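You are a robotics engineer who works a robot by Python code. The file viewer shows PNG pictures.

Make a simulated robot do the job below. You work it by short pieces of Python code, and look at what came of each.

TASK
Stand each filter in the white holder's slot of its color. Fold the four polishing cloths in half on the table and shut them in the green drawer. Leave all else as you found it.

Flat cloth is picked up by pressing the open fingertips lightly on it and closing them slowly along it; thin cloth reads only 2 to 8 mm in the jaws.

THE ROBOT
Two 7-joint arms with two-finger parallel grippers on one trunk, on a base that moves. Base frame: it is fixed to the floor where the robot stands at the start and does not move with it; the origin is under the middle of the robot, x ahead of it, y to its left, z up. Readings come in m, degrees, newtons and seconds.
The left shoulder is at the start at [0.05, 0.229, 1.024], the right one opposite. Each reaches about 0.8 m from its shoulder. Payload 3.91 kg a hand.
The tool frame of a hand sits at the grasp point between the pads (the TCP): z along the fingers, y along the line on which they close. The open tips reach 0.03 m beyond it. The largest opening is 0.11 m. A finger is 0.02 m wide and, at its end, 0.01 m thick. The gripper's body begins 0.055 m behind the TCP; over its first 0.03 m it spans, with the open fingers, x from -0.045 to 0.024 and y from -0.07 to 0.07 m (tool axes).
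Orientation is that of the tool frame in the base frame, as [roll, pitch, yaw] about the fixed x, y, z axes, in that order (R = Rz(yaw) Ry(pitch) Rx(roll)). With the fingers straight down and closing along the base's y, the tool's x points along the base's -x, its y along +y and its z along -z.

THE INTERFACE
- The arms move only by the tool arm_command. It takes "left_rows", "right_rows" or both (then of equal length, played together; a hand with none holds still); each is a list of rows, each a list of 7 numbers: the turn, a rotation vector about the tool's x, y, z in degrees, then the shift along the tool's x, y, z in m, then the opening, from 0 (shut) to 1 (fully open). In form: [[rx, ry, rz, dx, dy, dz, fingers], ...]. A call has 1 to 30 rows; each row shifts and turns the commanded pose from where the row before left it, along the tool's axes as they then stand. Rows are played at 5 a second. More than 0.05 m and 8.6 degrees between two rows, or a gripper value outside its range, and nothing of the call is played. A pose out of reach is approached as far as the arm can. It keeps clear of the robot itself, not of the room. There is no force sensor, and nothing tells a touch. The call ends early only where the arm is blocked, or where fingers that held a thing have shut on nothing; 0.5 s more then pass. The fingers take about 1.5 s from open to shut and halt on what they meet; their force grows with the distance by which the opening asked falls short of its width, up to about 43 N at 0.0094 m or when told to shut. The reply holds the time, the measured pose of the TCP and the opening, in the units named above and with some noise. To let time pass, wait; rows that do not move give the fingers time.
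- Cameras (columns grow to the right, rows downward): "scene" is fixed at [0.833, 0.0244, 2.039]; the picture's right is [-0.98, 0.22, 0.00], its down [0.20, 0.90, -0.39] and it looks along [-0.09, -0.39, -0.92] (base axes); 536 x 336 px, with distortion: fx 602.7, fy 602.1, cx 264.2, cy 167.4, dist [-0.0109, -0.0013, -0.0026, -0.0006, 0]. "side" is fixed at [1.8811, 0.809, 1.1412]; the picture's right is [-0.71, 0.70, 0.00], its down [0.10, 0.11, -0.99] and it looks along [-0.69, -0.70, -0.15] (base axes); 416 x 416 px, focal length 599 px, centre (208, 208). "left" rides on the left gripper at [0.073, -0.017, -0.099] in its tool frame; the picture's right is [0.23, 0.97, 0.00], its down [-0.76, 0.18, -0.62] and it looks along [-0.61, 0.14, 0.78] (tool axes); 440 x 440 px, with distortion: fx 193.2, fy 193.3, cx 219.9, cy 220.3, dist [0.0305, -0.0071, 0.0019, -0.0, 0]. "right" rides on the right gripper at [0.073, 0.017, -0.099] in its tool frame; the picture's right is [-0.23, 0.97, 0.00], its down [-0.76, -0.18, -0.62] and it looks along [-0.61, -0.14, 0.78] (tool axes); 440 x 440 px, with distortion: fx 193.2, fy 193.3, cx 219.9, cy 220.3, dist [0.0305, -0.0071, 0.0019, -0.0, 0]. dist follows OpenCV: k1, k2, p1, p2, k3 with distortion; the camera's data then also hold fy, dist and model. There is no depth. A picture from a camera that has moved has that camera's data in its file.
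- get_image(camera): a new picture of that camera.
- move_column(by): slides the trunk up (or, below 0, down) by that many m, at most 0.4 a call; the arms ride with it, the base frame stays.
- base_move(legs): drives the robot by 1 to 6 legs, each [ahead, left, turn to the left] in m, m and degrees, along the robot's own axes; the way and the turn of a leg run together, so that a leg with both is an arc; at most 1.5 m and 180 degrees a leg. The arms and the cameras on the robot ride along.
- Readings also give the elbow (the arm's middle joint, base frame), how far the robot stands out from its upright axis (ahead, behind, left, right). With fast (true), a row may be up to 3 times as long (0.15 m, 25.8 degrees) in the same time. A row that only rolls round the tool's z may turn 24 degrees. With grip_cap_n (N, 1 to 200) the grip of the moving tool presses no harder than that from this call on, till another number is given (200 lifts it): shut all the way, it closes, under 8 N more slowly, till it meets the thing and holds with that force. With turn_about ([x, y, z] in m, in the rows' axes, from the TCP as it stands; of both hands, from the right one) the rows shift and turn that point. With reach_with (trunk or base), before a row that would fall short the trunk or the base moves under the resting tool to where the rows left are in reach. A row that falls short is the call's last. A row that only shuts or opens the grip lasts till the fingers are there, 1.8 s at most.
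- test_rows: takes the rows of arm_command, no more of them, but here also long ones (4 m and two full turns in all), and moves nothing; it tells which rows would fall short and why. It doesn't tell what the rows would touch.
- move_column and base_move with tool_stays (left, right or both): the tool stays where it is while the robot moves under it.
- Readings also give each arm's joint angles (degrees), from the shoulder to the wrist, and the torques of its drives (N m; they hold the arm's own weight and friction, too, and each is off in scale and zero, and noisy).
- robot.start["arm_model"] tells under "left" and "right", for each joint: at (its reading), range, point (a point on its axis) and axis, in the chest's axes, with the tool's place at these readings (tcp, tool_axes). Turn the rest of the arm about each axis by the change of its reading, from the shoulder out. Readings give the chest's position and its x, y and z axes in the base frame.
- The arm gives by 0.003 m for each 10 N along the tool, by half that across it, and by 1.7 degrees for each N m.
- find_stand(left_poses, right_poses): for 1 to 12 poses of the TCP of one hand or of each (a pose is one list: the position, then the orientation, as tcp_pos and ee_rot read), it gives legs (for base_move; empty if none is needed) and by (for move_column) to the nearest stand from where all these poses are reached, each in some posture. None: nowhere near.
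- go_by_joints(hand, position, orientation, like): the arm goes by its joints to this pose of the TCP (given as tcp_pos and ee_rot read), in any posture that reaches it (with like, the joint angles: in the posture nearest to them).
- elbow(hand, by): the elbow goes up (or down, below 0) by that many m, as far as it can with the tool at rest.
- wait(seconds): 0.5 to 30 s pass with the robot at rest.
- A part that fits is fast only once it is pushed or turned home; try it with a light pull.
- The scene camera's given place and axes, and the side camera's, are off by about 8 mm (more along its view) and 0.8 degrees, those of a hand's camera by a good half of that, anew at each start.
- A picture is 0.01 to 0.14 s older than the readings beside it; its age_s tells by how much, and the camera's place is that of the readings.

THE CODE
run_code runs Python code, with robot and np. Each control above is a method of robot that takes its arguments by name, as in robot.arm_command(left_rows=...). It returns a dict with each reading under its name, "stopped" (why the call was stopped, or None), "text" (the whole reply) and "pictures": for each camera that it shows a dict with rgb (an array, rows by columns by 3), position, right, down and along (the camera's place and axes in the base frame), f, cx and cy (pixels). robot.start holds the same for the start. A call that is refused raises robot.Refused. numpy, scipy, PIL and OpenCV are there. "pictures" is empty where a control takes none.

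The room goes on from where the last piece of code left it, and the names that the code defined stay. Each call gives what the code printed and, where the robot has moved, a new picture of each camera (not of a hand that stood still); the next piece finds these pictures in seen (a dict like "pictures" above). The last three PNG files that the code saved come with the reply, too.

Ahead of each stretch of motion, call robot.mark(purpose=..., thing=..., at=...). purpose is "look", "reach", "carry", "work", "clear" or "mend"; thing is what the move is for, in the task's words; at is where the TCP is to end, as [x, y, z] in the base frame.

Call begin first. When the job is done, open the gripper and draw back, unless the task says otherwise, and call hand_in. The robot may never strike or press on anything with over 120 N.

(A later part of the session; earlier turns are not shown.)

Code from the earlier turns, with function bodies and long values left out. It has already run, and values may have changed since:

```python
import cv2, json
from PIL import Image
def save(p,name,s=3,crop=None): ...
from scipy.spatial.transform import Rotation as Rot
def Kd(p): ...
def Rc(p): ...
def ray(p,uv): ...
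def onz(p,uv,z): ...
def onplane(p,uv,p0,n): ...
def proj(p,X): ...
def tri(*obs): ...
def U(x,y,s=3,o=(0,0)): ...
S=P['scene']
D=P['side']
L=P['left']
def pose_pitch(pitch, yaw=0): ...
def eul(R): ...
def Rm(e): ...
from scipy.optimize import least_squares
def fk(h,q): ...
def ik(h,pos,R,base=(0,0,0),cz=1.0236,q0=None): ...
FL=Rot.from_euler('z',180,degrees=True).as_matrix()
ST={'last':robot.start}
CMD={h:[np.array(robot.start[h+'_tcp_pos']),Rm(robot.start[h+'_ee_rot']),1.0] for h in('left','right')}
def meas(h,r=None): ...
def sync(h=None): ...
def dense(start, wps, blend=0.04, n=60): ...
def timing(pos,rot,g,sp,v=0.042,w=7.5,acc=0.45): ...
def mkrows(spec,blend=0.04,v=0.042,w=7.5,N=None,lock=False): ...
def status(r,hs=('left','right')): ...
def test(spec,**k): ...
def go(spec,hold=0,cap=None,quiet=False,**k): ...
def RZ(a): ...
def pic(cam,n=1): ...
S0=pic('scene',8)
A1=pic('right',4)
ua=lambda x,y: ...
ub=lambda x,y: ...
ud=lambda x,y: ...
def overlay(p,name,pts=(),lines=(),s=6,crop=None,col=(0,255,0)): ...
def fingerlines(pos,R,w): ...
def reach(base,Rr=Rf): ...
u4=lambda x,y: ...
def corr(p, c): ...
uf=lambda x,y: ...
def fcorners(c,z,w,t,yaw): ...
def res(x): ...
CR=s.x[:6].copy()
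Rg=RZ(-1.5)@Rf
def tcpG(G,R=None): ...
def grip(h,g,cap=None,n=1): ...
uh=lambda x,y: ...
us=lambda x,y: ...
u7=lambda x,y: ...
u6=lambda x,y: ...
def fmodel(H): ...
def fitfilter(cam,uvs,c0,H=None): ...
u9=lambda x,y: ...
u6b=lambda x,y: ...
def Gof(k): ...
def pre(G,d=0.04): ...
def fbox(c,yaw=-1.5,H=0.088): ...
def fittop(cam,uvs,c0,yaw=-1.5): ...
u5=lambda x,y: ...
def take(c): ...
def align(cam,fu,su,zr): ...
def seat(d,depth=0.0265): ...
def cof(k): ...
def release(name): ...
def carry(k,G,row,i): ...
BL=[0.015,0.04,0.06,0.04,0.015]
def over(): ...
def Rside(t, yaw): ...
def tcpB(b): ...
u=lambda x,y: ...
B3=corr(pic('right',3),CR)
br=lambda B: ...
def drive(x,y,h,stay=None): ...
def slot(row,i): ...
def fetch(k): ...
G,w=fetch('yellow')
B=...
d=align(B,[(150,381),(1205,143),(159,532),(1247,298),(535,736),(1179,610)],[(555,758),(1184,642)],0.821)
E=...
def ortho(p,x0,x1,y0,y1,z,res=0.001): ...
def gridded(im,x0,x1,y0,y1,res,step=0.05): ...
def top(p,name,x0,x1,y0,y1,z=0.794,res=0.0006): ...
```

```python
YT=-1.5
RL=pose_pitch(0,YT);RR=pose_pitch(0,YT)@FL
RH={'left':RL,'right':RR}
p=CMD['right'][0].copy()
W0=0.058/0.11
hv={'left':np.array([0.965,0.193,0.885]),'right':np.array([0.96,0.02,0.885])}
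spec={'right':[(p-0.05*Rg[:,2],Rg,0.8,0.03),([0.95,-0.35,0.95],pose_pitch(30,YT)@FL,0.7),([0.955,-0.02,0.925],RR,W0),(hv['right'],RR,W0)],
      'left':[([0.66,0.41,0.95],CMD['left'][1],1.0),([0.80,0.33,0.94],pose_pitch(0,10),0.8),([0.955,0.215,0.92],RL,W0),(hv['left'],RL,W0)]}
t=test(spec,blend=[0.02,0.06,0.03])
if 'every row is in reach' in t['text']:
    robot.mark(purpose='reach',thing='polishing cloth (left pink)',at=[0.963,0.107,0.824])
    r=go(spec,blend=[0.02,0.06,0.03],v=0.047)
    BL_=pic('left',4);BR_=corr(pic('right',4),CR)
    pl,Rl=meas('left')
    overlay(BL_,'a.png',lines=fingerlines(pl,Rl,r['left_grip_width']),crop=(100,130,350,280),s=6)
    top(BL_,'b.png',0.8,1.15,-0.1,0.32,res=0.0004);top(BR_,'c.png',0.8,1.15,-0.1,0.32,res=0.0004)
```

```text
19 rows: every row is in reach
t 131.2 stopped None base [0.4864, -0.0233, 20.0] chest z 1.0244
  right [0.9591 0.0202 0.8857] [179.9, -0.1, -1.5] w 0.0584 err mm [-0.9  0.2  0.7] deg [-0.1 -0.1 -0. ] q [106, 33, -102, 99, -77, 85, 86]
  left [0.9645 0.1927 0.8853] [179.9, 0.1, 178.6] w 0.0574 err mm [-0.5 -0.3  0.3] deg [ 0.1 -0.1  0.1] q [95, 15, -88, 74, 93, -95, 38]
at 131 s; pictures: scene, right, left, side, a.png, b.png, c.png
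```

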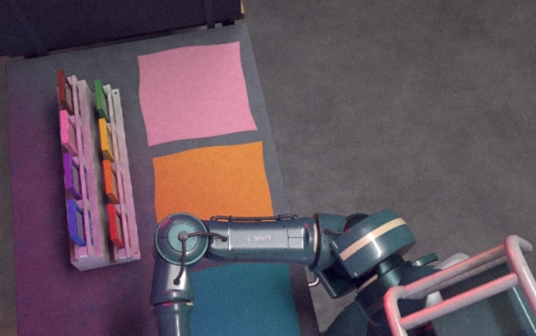

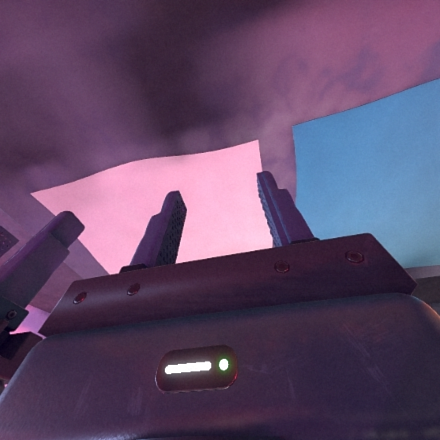

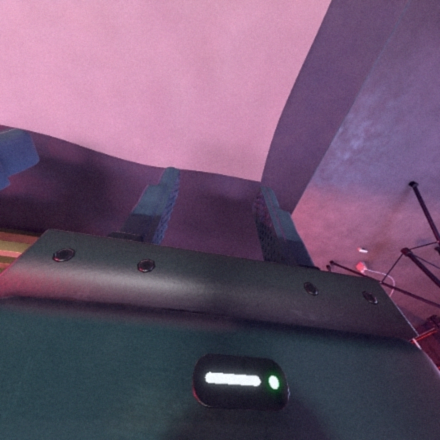

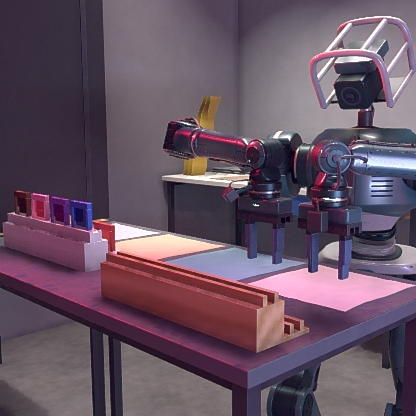

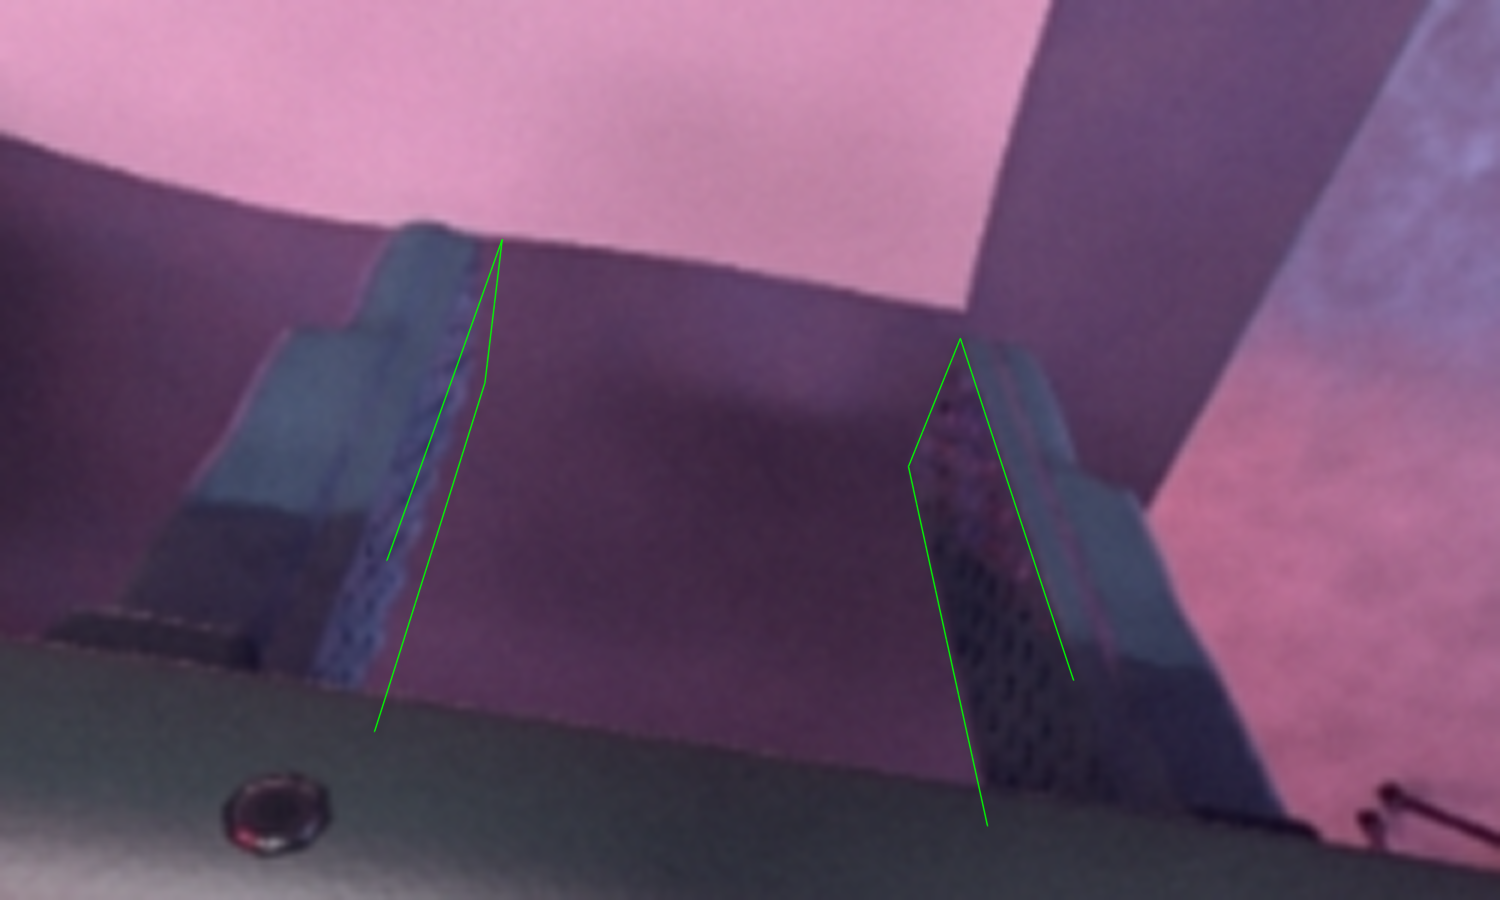

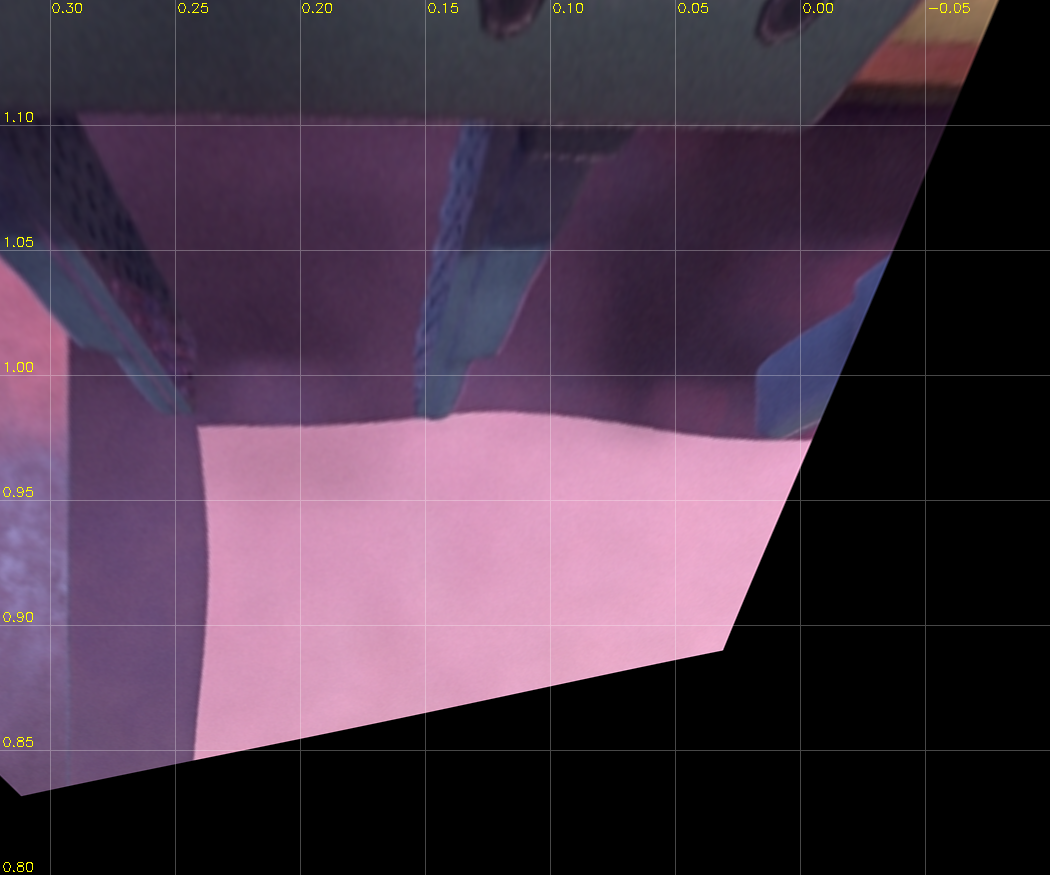

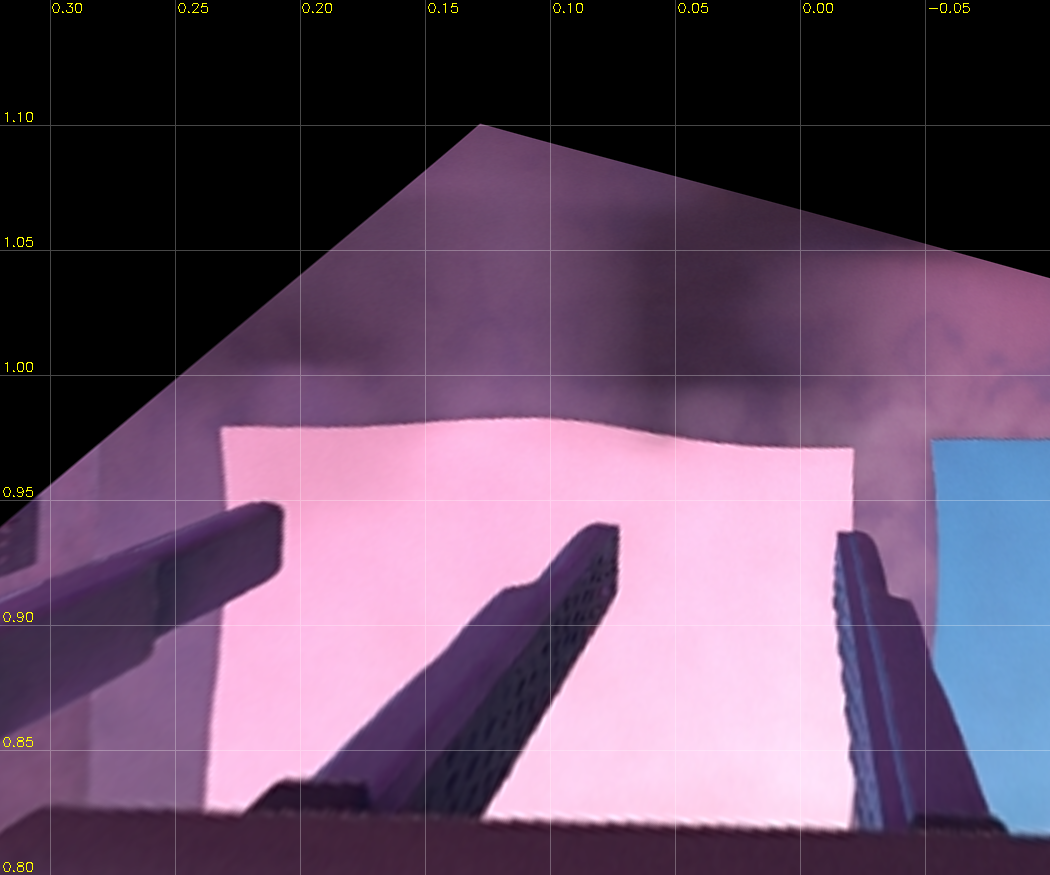

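```python
ul=lambda x,y:U(x,y,6,(100,130));u0=lambda x,y:U(x,y,6,(0,140))
pl0,Rl0=meas('left',robot.start);wl=0.0574
FL_=[(BL_,pl,Rl,[.01,-wl/2,.03],ul(478,238)),(BL_,pl,Rl,[-.01,-wl/2,.03],ul(466,378)),(BL_,pl,Rl,[.01,wl/2,.03],ul(962,338)),(BL_,pl,Rl,[-.01,wl/2,.03],ul(912,465)),
     (L,pl0,Rl0,[.01,-.055,.03],u0(850,125)),(L,pl0,Rl0,[-.01,-.055,.03],u0(853,272)),(L,pl0,Rl0,[.01,.055,.03],U(585,387,2)),(L,pl0,Rl0,[-.01,.055,.03],U(565,422,2))]
f=lambda c:np.r_[np.concatenate([(proj(corr(cam,c),p+R@np.array(l))[0]-uv)/0.7 for cam,p,R,l,uv in FL_]),c[:3]/0.35,c[3:]/3]
s=least_squares(f,np.zeros(6));CL=s.x;print(CL,s.fun.round(1))
BLc=corr(BL_,CL)
cL=onz(BLc,ul(967,312),0.794);print(cL)
def hp(h,n=3): return corr(pic(h,n),CL if h=='left' else CR)
cR=np.array([0.9705,-0.0213])
tl=np.array([cL[0]-0.007,cL[1]-0.038,0.8215]);tr=np.array([cR[0]-0.006,cR[1]+0.038,0.8215])
spec={'left':[(tl+[0,0,0.02],RL,W0,0.02),(tl,RL,W0,0.007)],'right':[(tr+[0,0,0.02],RR,W0,0.02),(tr,RR,W0,0.007)]}
print(r['left_joint torques'],r['right_joint torques'])
r=go(spec,blend=0.01,lock=True)
print(r['left_joint torques'],r['right_joint torques'])
a=hp('left');b=hp('right');save(a,'a.png',5,(90,110,350,280));save(b,'b.png',5,(90,110,350,280))
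```

```text
[-0.1878 -0.1142  0.17    1.1383 -0.6236  3.8956] [ 2.  -1.4  1.1  0.4 -0.7 -1.3 -1.4 -0.1 -0.6 -0.6 -0.2  1.6  0.6 -1.6 -1.2  3.3 -0.5 -0.3  0.5  0.4 -0.2  1.3]
[0.9808 0.2421 0.794 ]
[13.96, -0.04, 6.91, -1.11, 0.07, -0.03, 0.16] [12.78, 0.01, 6.32, -0.98, -0.15, -0.07, 0.0]
t 133.3 stopped None base [0.4864, -0.0232, 20.1] chest z 1.0246
  left [0.9736 0.2034 0.8296] [179.9, 0.3, 178.5] w 0.0574 err mm [-0.2 -0.7  8.1] deg [ 0.1 -0.3  0. ] q [89, 14, -89, 72, 89, -90, 35]
  right [0.9635 0.0191 0.83  ] [-179.9, -0.2, -1.4] w 0.057 err mm [-1.   2.4  8.5] deg [ 0.1 -0.2  0.1] q [100, 33, -105, 99, -83, 80, 86]
[8.06, 0.23, 2.16, -1.94, -0.4, -0.14, 0.11] [7.13, 0.19, 1.29, -0.2, 0.18, 0.47, 0.05]
at 133 s; pictures: scene, right, left, side, a.png, b.png
```

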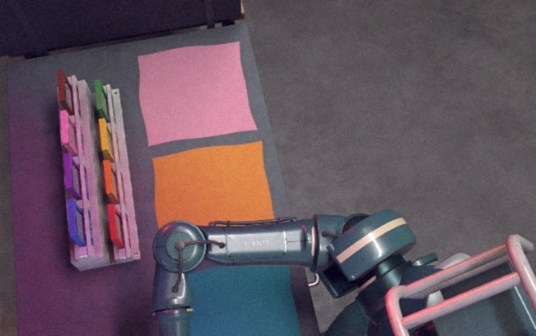

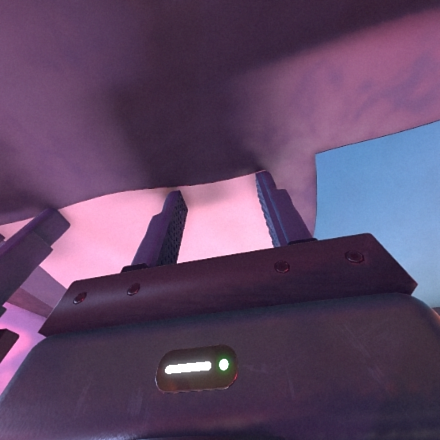

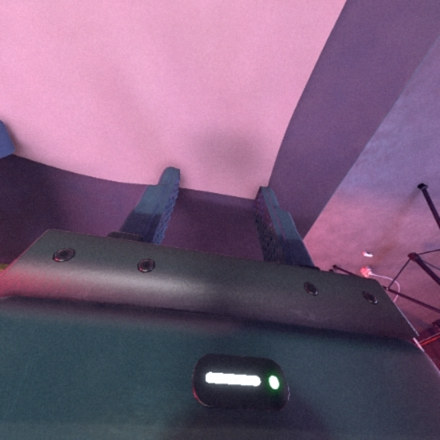

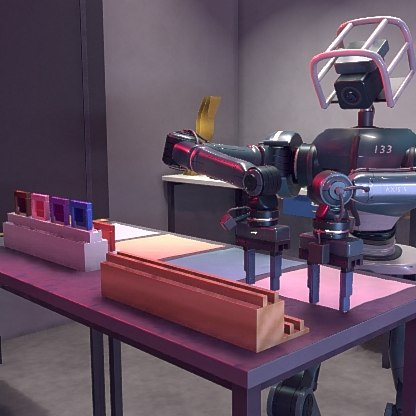

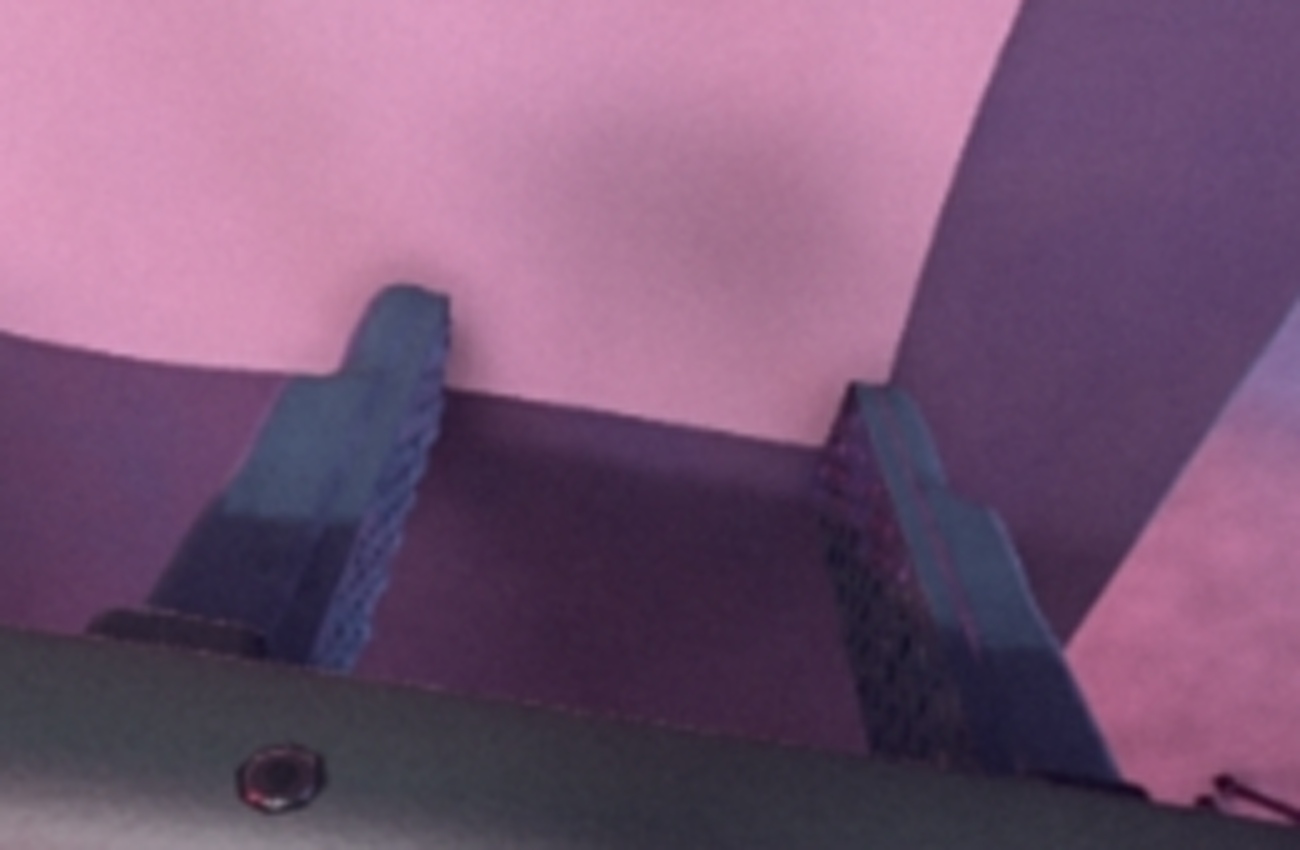

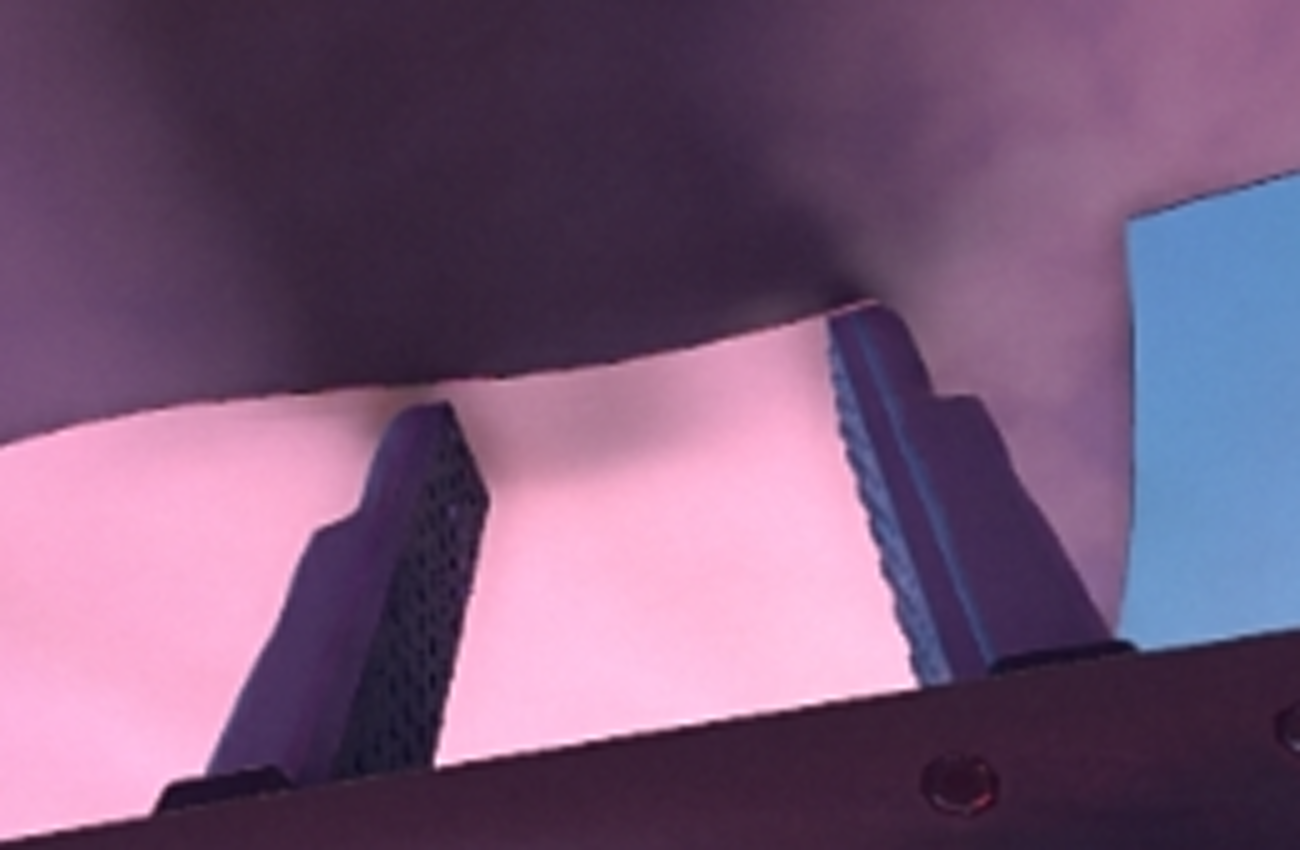

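```python
def rowsfrom(h,poses):
    # poses: list of (pos,R,grip), one per row
    p,R,_=CMD[h];rows=[]
    for q,Q,g in poses:
        rows.append([*map(float,Rot.from_matrix(R.T@Q).as_rotvec(degrees=True)),*map(float,R.T@(np.array(q)-p)),float(np.clip(g,0,1))]);p,R=np.array(q,float),Q
    return rows,[p,R,float(poses[-1][2])]
def play(d,cap=None,check=False):
    rows={};end={}
    for h,ps in d.items(): rows[h+'_rows'],end[h]=rowsfrom(h,ps)
    if check:
        t=robot.test_rows(**rows)
        if 'every row is in reach' not in t['text']: print(t['text']);return None
    r=robot.arm_command(**rows,**({'grip_cap_n':cap} if cap else {}));ST['last']=r
    for h in end: CMD[h]=end[h]
    status(r,tuple(d))
    if r['stopped']:
        print(r['text'])
        for h in end: sync(h)
    return r
def pinch(zs,inward=0.007,n=9,hs=('left','right')):
    d={}
    for h in hs:
        p,R,g=CMD[h];sg=-1 if h=='left' else 1;p=p.copy();lead=abs(p[2]-zs[h])>0.001;p[2]=zs[h]
        ps=[(p,R,g)]*(1 if lead else 0)
        for i in range(1,n+1): ps.append((p+RZ(YT)@np.array([0,sg*inward*i/n,0]),R,g*(1-i/n)))
        ps+=[ps[-1]]*2;d[h]=ps
    return play(d,cap=200,check=True)
robot.mark(purpose='work',thing='polishing cloth (left pink)',at=[0.725,0.117,0.84])
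r=pinch({'left':0.8265,'right':0.8268})
if r:
    print(r['left_joint torques'],r['right_joint torques'])
    a=hp('left');b=hp('right');save(a,'a.png',4,(40,40,400,280));save(b,'b.png',4,(40,110,400,280))
    D3=pic('side',2);save(D3,'c.png',8,(230,220,416,330))
```

```text
t 142.4 stopped None base [0.4864, -0.0233, 20.1] chest z 1.0254
  left [0.9737 0.1949 0.8296] [-179.9, -0.1, 178.5] w 0.0021 err mm [ 0.1 -2.2  3.1] deg [-0.1  0.1  0. ] q [90, 14, -90, 71, 90, -89, 36]
  right [0.9639 0.0245 0.8301] [-179.8, 0.0, -1.4] w 0.0024 err mm [-0.8  0.8  3.3] deg [ 0.2 -0.   0.1] q [100, 32, -104, 98, -82, 80, 86]
[11.91, 0.69, 4.86, -1.71, -0.48, -0.28, 0.07] [11.29, 0.4, 4.56, -0.74, -0.18, 0.42, 0.03]
at 142 s; pictures: scene, right, left, side, a.png, b.png, c.png
```

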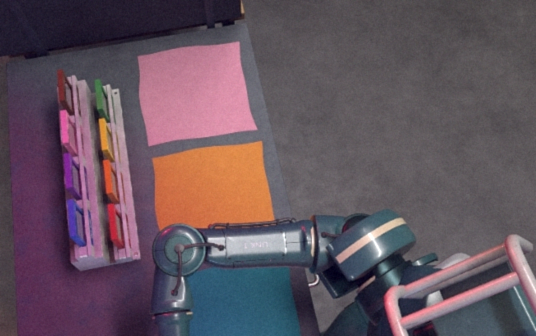

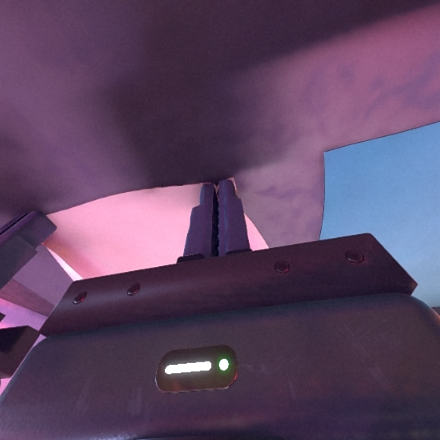

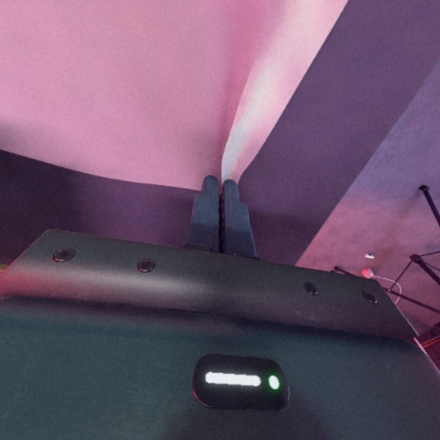

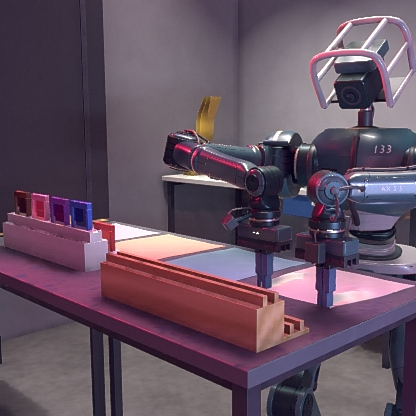

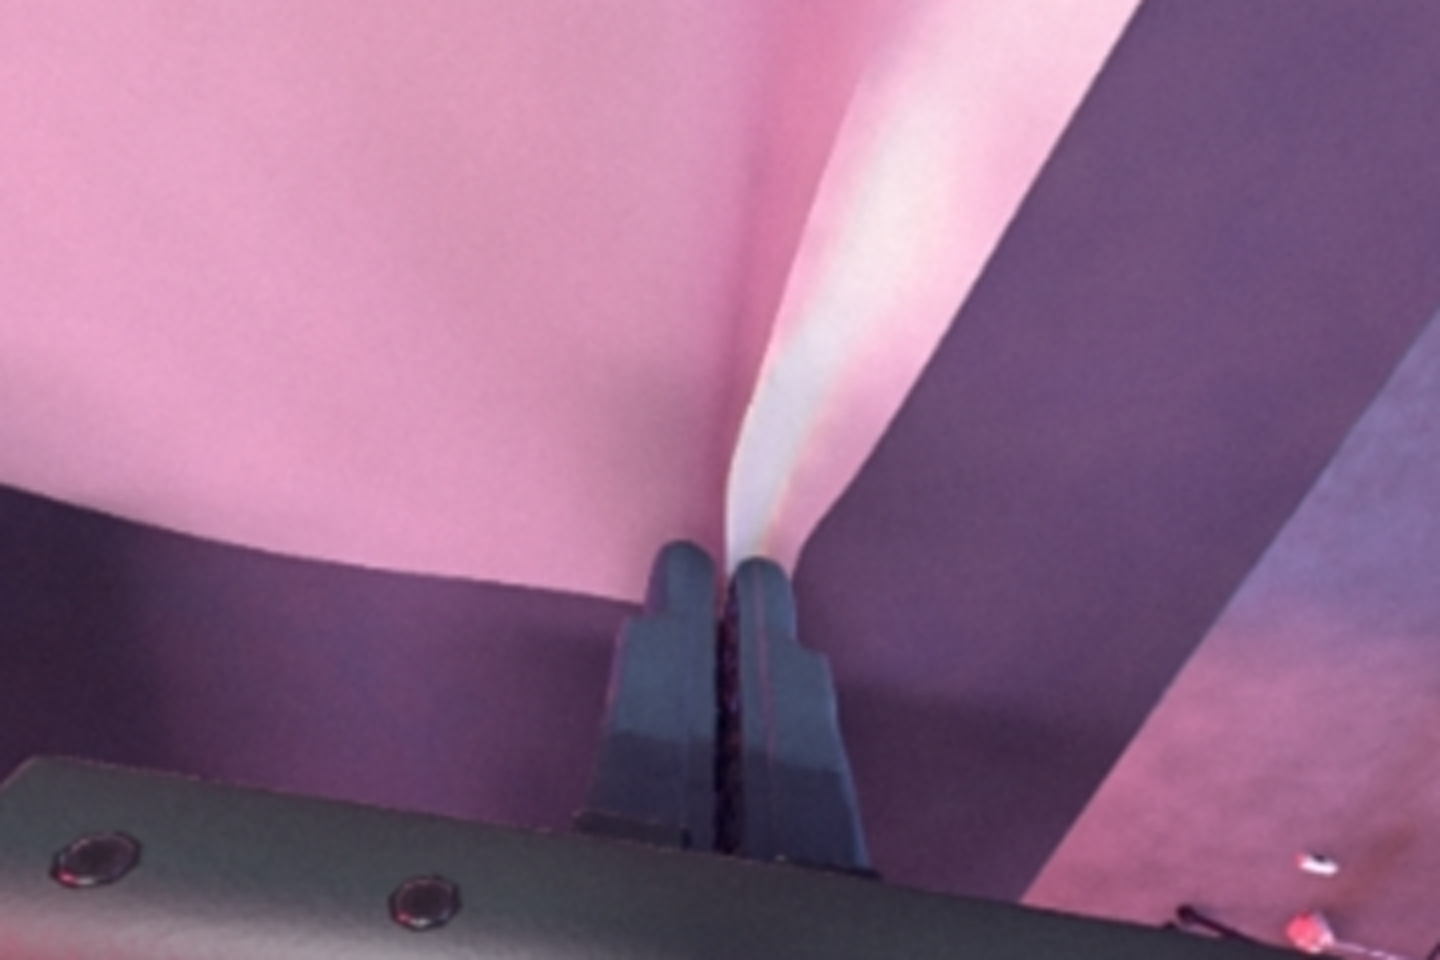

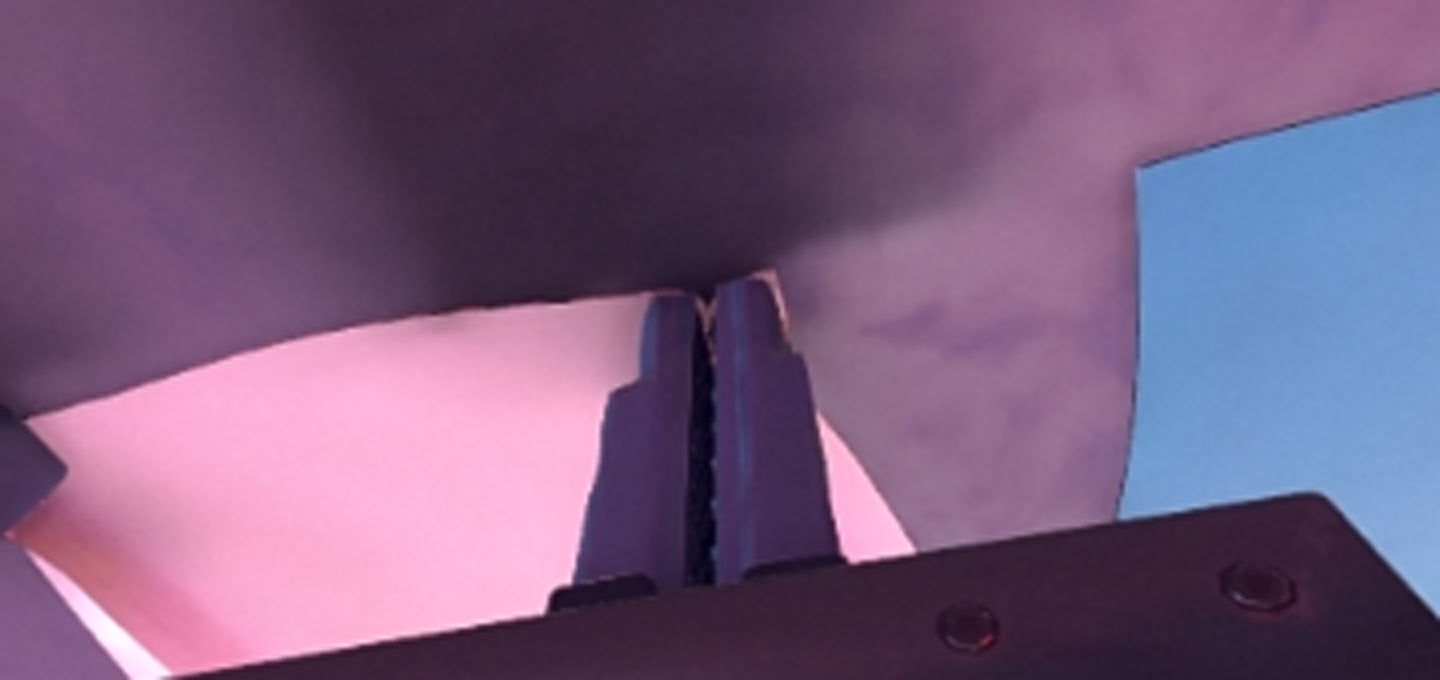

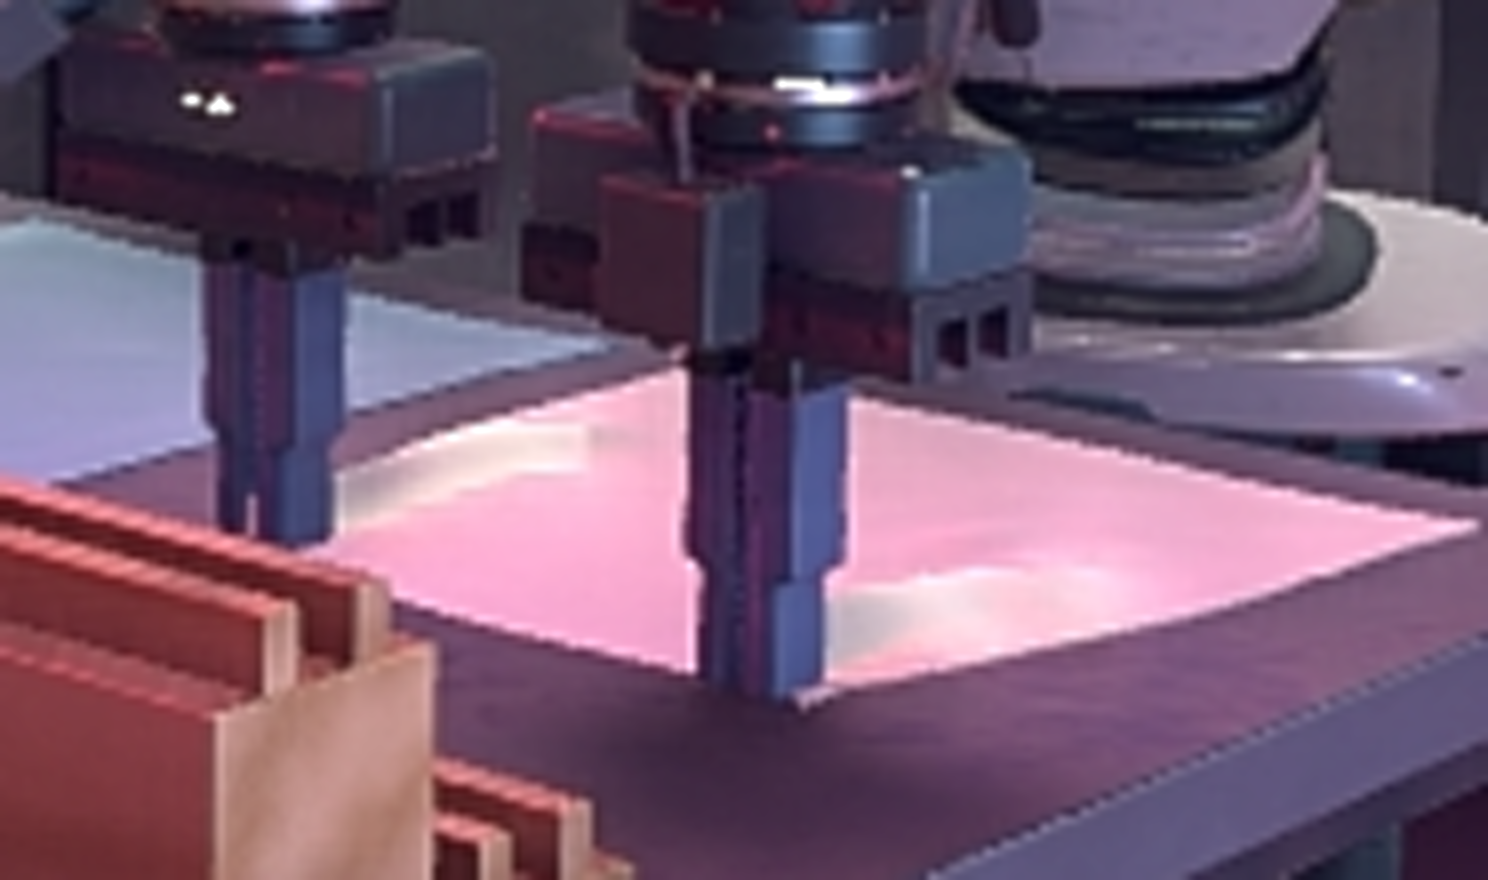

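```python
def arc(p0,a0,a1,n,L=0.117,H=0.102,dy=0.009,zc=0.830,zend=0.010):
    out=[]
    for i in range(1,n+1):
        u_=i/n;u_=0.5*(u_*u_*(3-2*u_))+0.5*u_
        a=np.radians(a0+(a1-a0)*u_);f=(1-np.cos(a))/2
        out.append(np.array([p0[0]-2*L*f,p0[1]+dy*f,zc+H*np.sin(a)**1.15+zend*f if a<np.pi-1e-6 else zc+zend]))
    return out
P0={h:CMD[h][0].copy() for h in RH}
r=play({h:[(p,RH[h],0.0) for p in arc(P0[h],0,150,15)] for h in RH},check=True)
def views():
    a=hp('left');b=hp('right');save(np.hstack([a['rgb'][:290],b['rgb'][:290]]),'a.png',2);return a,b
if r:
    a,b=views();D3=pic('side',2);save(D3,'c.png',8,(230,200,416,330))
```

```text
t 145.9 stopped None base [0.4864, -0.0233, 20.0] chest z 1.0254
  left [0.7554 0.201  0.8862] [-178.9, 0.1, 178.5] w 0.0021 err mm [ 0.1 -4.5  0.9] deg [-1.1 -0.1 -0. ] q [94, 42, -84, 128, 99, -94, 65]
  right [0.7464 0.0353 0.8875] [-178.6, -0.1, -1.2] w 0.0024 err mm [0.  3.2 2.2] deg [ 1.4 -0.1  0.3] q [113, 22, -98, 131, -74, 76, 127]
at 146 s; pictures: scene, right, left, side, a.png, c.png
```

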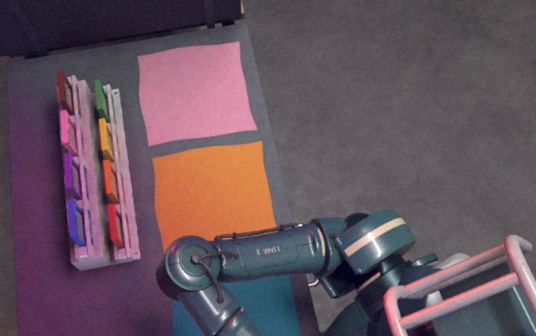

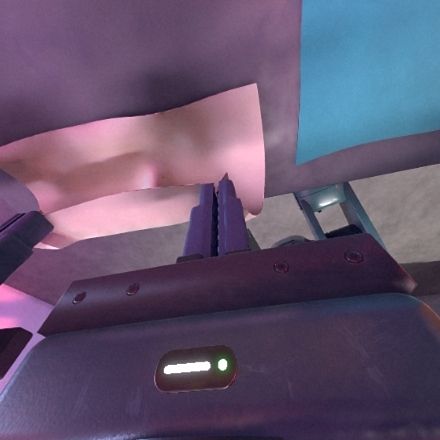

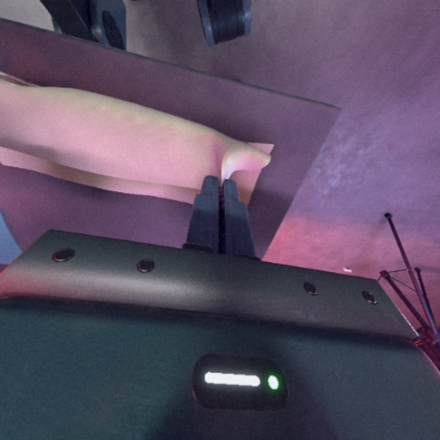

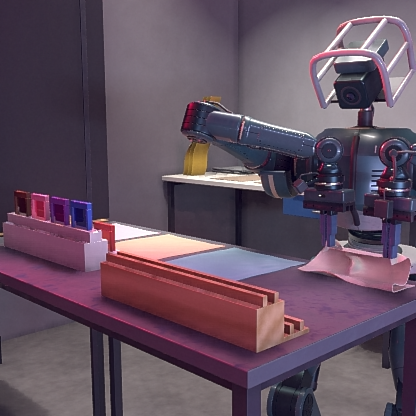

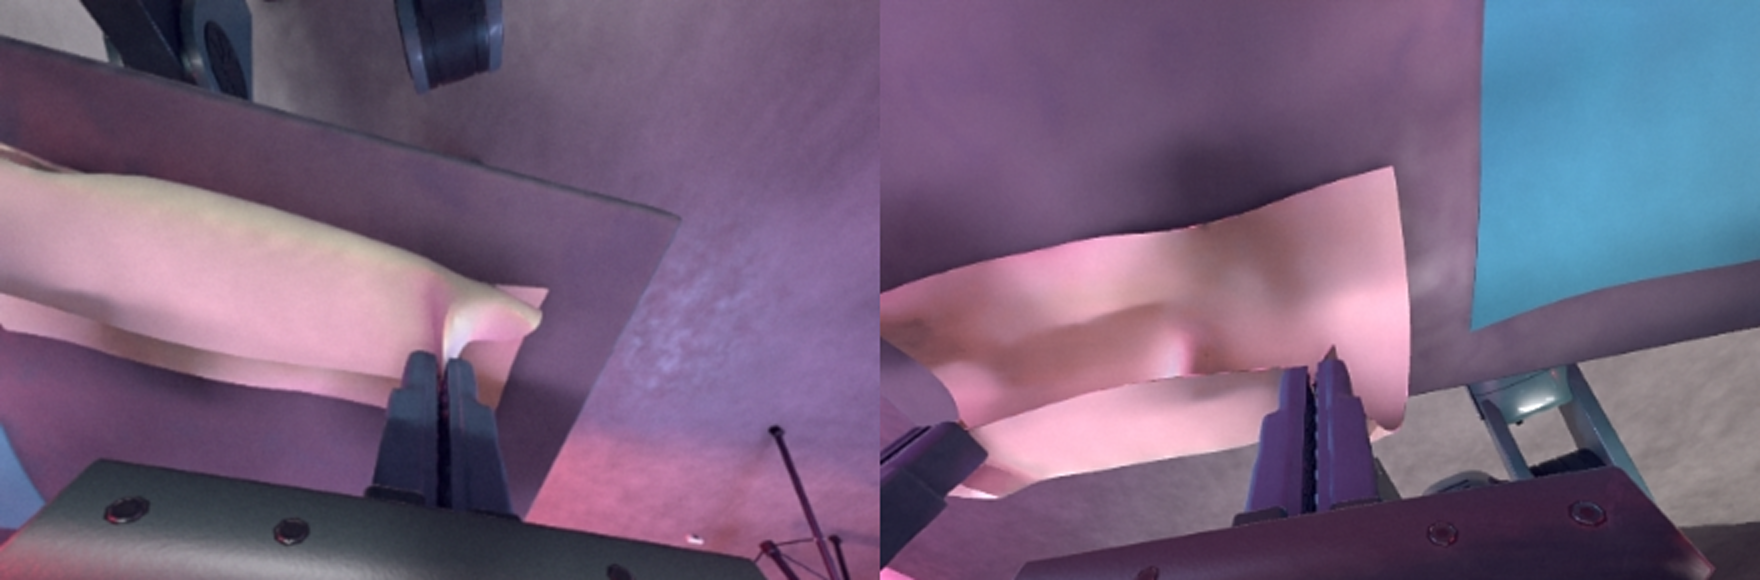

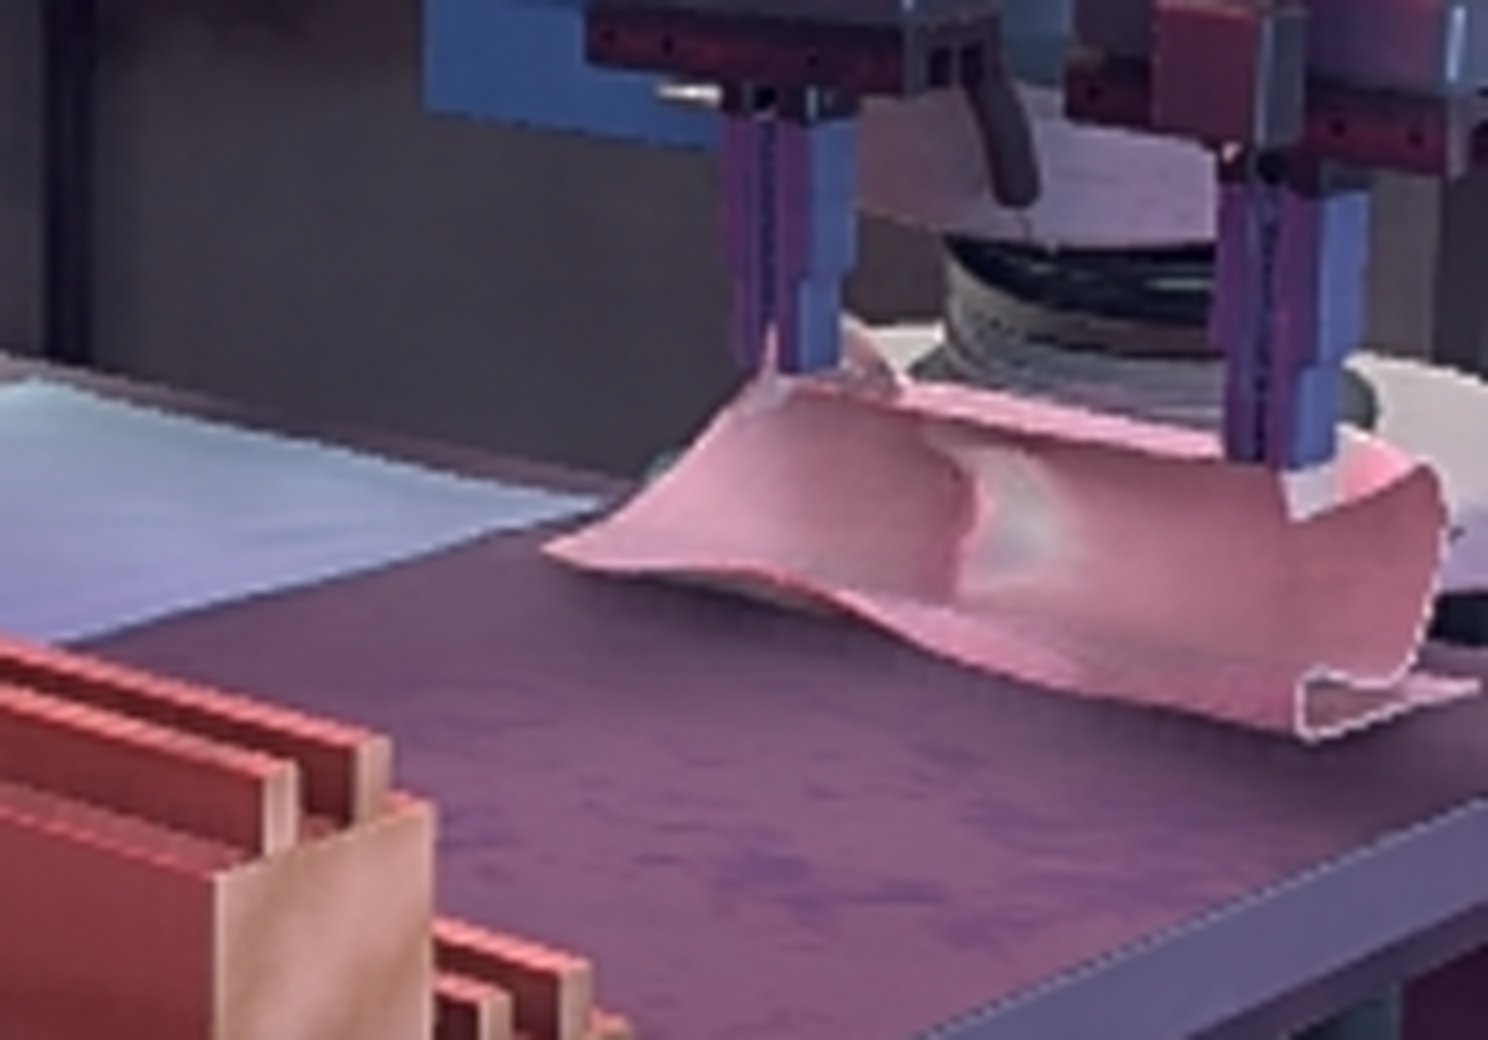

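```python
ZT=0.799
top(a,'a.png',0.62,0.92,-0.06,0.32,z=ZT,res=0.0004);top(b,'b.png',0.62,0.92,-0.1,0.28,z=ZT,res=0.0004)
u=lambda x,y:U(x,y,8,(230,200))
c0=onz(D3,u(1478,685),0.793);print('near corner',c0)
for q in [(1305,738),(1300,680),(1400,685),(1440,560),(1435,468),(1350,495),(1290,517)]:
    print(q,onplane(D3,u(*q),c0-[0,0.008,0],[0,1,0]))
print('fingers',proj(D3,meas('left')[0]-[0,0,0.03]),u(1280,465))
```

```text
near corner [0.7133 0.2422 0.793 ]
(1305, 738) [0.7899 0.2342 0.7928]
(1300, 680) [0.7939 0.2342 0.8088]
(1400, 685) [0.7406 0.2342 0.7968]
(1440, 560) [0.722  0.2342 0.8269]
(1435, 468) [0.7274 0.2342 0.8525]
(1350, 495) [0.7725 0.2342 0.853 ]
(1290, 517) [0.8029 0.2342 0.8525]
fingers [[387.6964 255.8609]] (389.5625, 257.6875)
at 146 s; pictures: a.png, b.png
```

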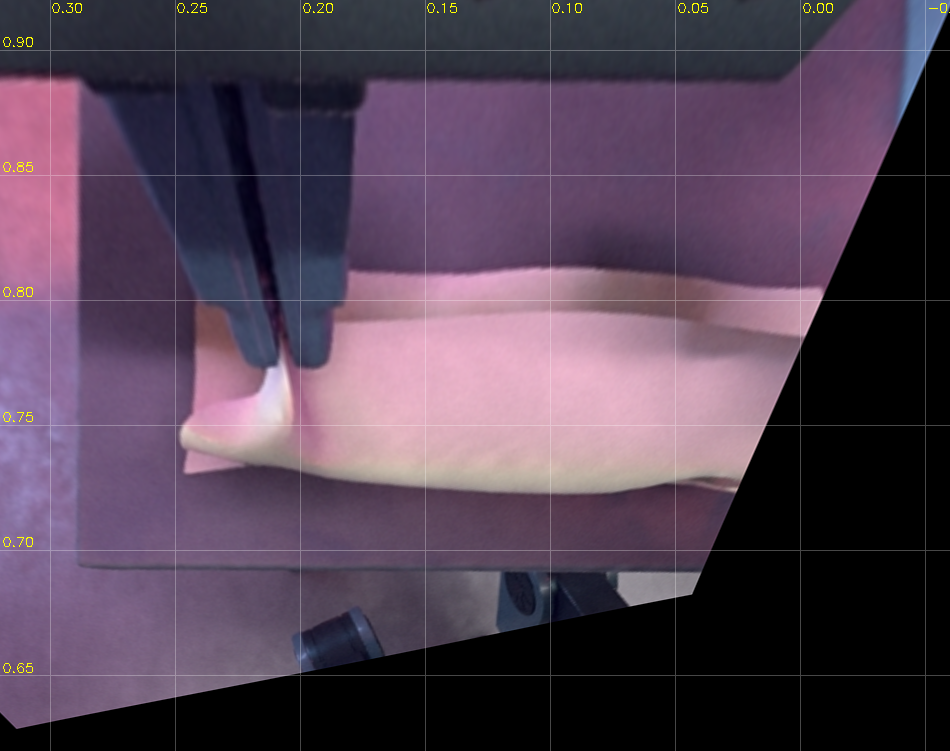

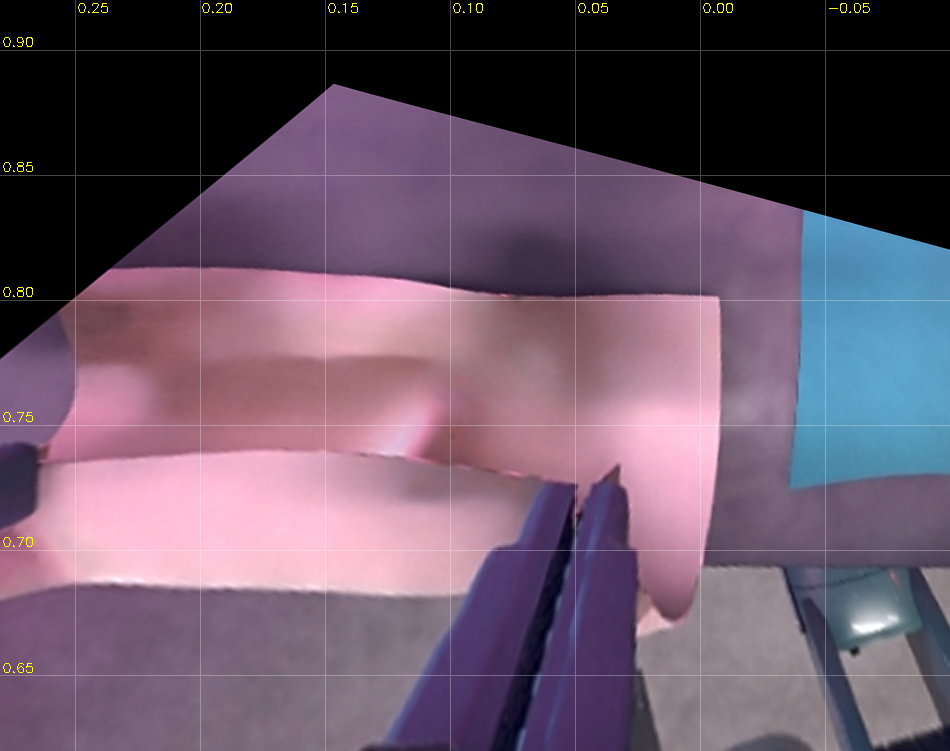

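```python
def tcpQ(Q,R): return np.array(Q,float)-0.026*R[:,2]
def RP(h,pitch): return pose_pitch(pitch,YT)@(FL if h=='right' else np.eye(3))
ZC=0.800
off={'left':np.array([0.004,0.2005,0]),'right':np.array([-0.005,0.0365,0])}
robot.mark(purpose='mend',thing='polishing cloth (left pink)',at=[0.865,0.118,0.95])
spec={h:[(tcpQ(off[h]+[0.81,0,ZC+0.115],RP(h,0)),RP(h,0),0.0),(tcpQ(off[h]+[0.875,0,ZC+0.128],RP(h,10)),RP(h,10),0.0)] for h in RH}
t=test(spec,lock=True,v=0.025)
if 'every row is in reach' in t['text']:
    r=go(spec,lock=True,v=0.025,blend=0.03)
    if not r['stopped']:
        r=drive(0.36,0.06,0,stay='both');print(r['text'])
        a,b=views();D3=pic('side',2);save(D3,'c.png',8,(230,200,416,330))
```

```text
8 rows: every row is in reach
t 148.1 stopped None base [0.4864, -0.0233, 20.0] chest z 1.0249
  left [0.8751 0.1996 0.9541] [179.9, 9.8, 178.5] w 0.0021 err mm [ 0.6 -1.   0.5] deg [0.1 0.2 0. ] q [101, 31, -81, 105, 95, -95, 53]
  right [0.8652 0.0365 0.9552] [-180.0, -9.9, -1.3] w 0.0024 err mm [-0.3 -0.1  1.6] deg [0.  0.1 0.2] q [118, 28, -96, 115, -74, 89, 107]
t 151.8 stopped None base [0.3616, 0.0556, 0.0] chest z 1.0249
  left [0.8749 0.2003 0.9539] [179.8, 9.9, 178.5] w 0.0021 err mm [0. 0. 0.] deg [0. 0. 0.] q [100, 34, -83, 91, 90, -97, 56]
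  right [0.8658 0.0373 0.9549] [179.8, -10.0, -1.5] w 0.0024 err mm [0. 0. 0.] deg [0. 0. 0.] q [111, 15, -97, 83, -80, 88, 69]
time_s: 151.8
left_tcp_pos: [0.8749, 0.2003, 0.9539]
left_ee_rot: [179.8, 9.9, 178.5]
left_grip_width: 0.0021
left_joint angles: [100.1, 33.5, -83.1, 91.4, 90.5, -96.9, 56.4]
left_joint torques: [12.87, -0.83, 6.94, -2.07, -0.07, 0.02, 0.13]
left_elbow: [0.676, 0.4419, 1.075]
right_tcp_pos: [0.8658, 0.0373, 0.9549]
right_ee_rot: [179.8, -10.0, -1.5]
right_grip_width: 0.0024
right_joint angles: [110.6, 14.7, -97.0, 82.7, -79.5, 87.6, 68.6]
right_joint torques: [13.05, 1.5, 6.04, -1.74, -0.2, -0.13, 0.05]
right_elbow: [0.699, -0.2301, 1.1299]
trunk travel left (down, up): [-0.245, 0.258]
robot x, y, heading: [0.3616, 0.0556, 0.0]
stands out: [0.58, 0.3, 0.45, 0.34]
chest position: [0.3618, 0.0583, 1.0249]
chest axes: [[1.0, 0.0015, 0.0001], [-0.0015, 1.0, 0.0002], [-0.0001, -0.0002, 1.0]]
at 152 s; pictures: scene, right, left, side, a.png, c.png
```

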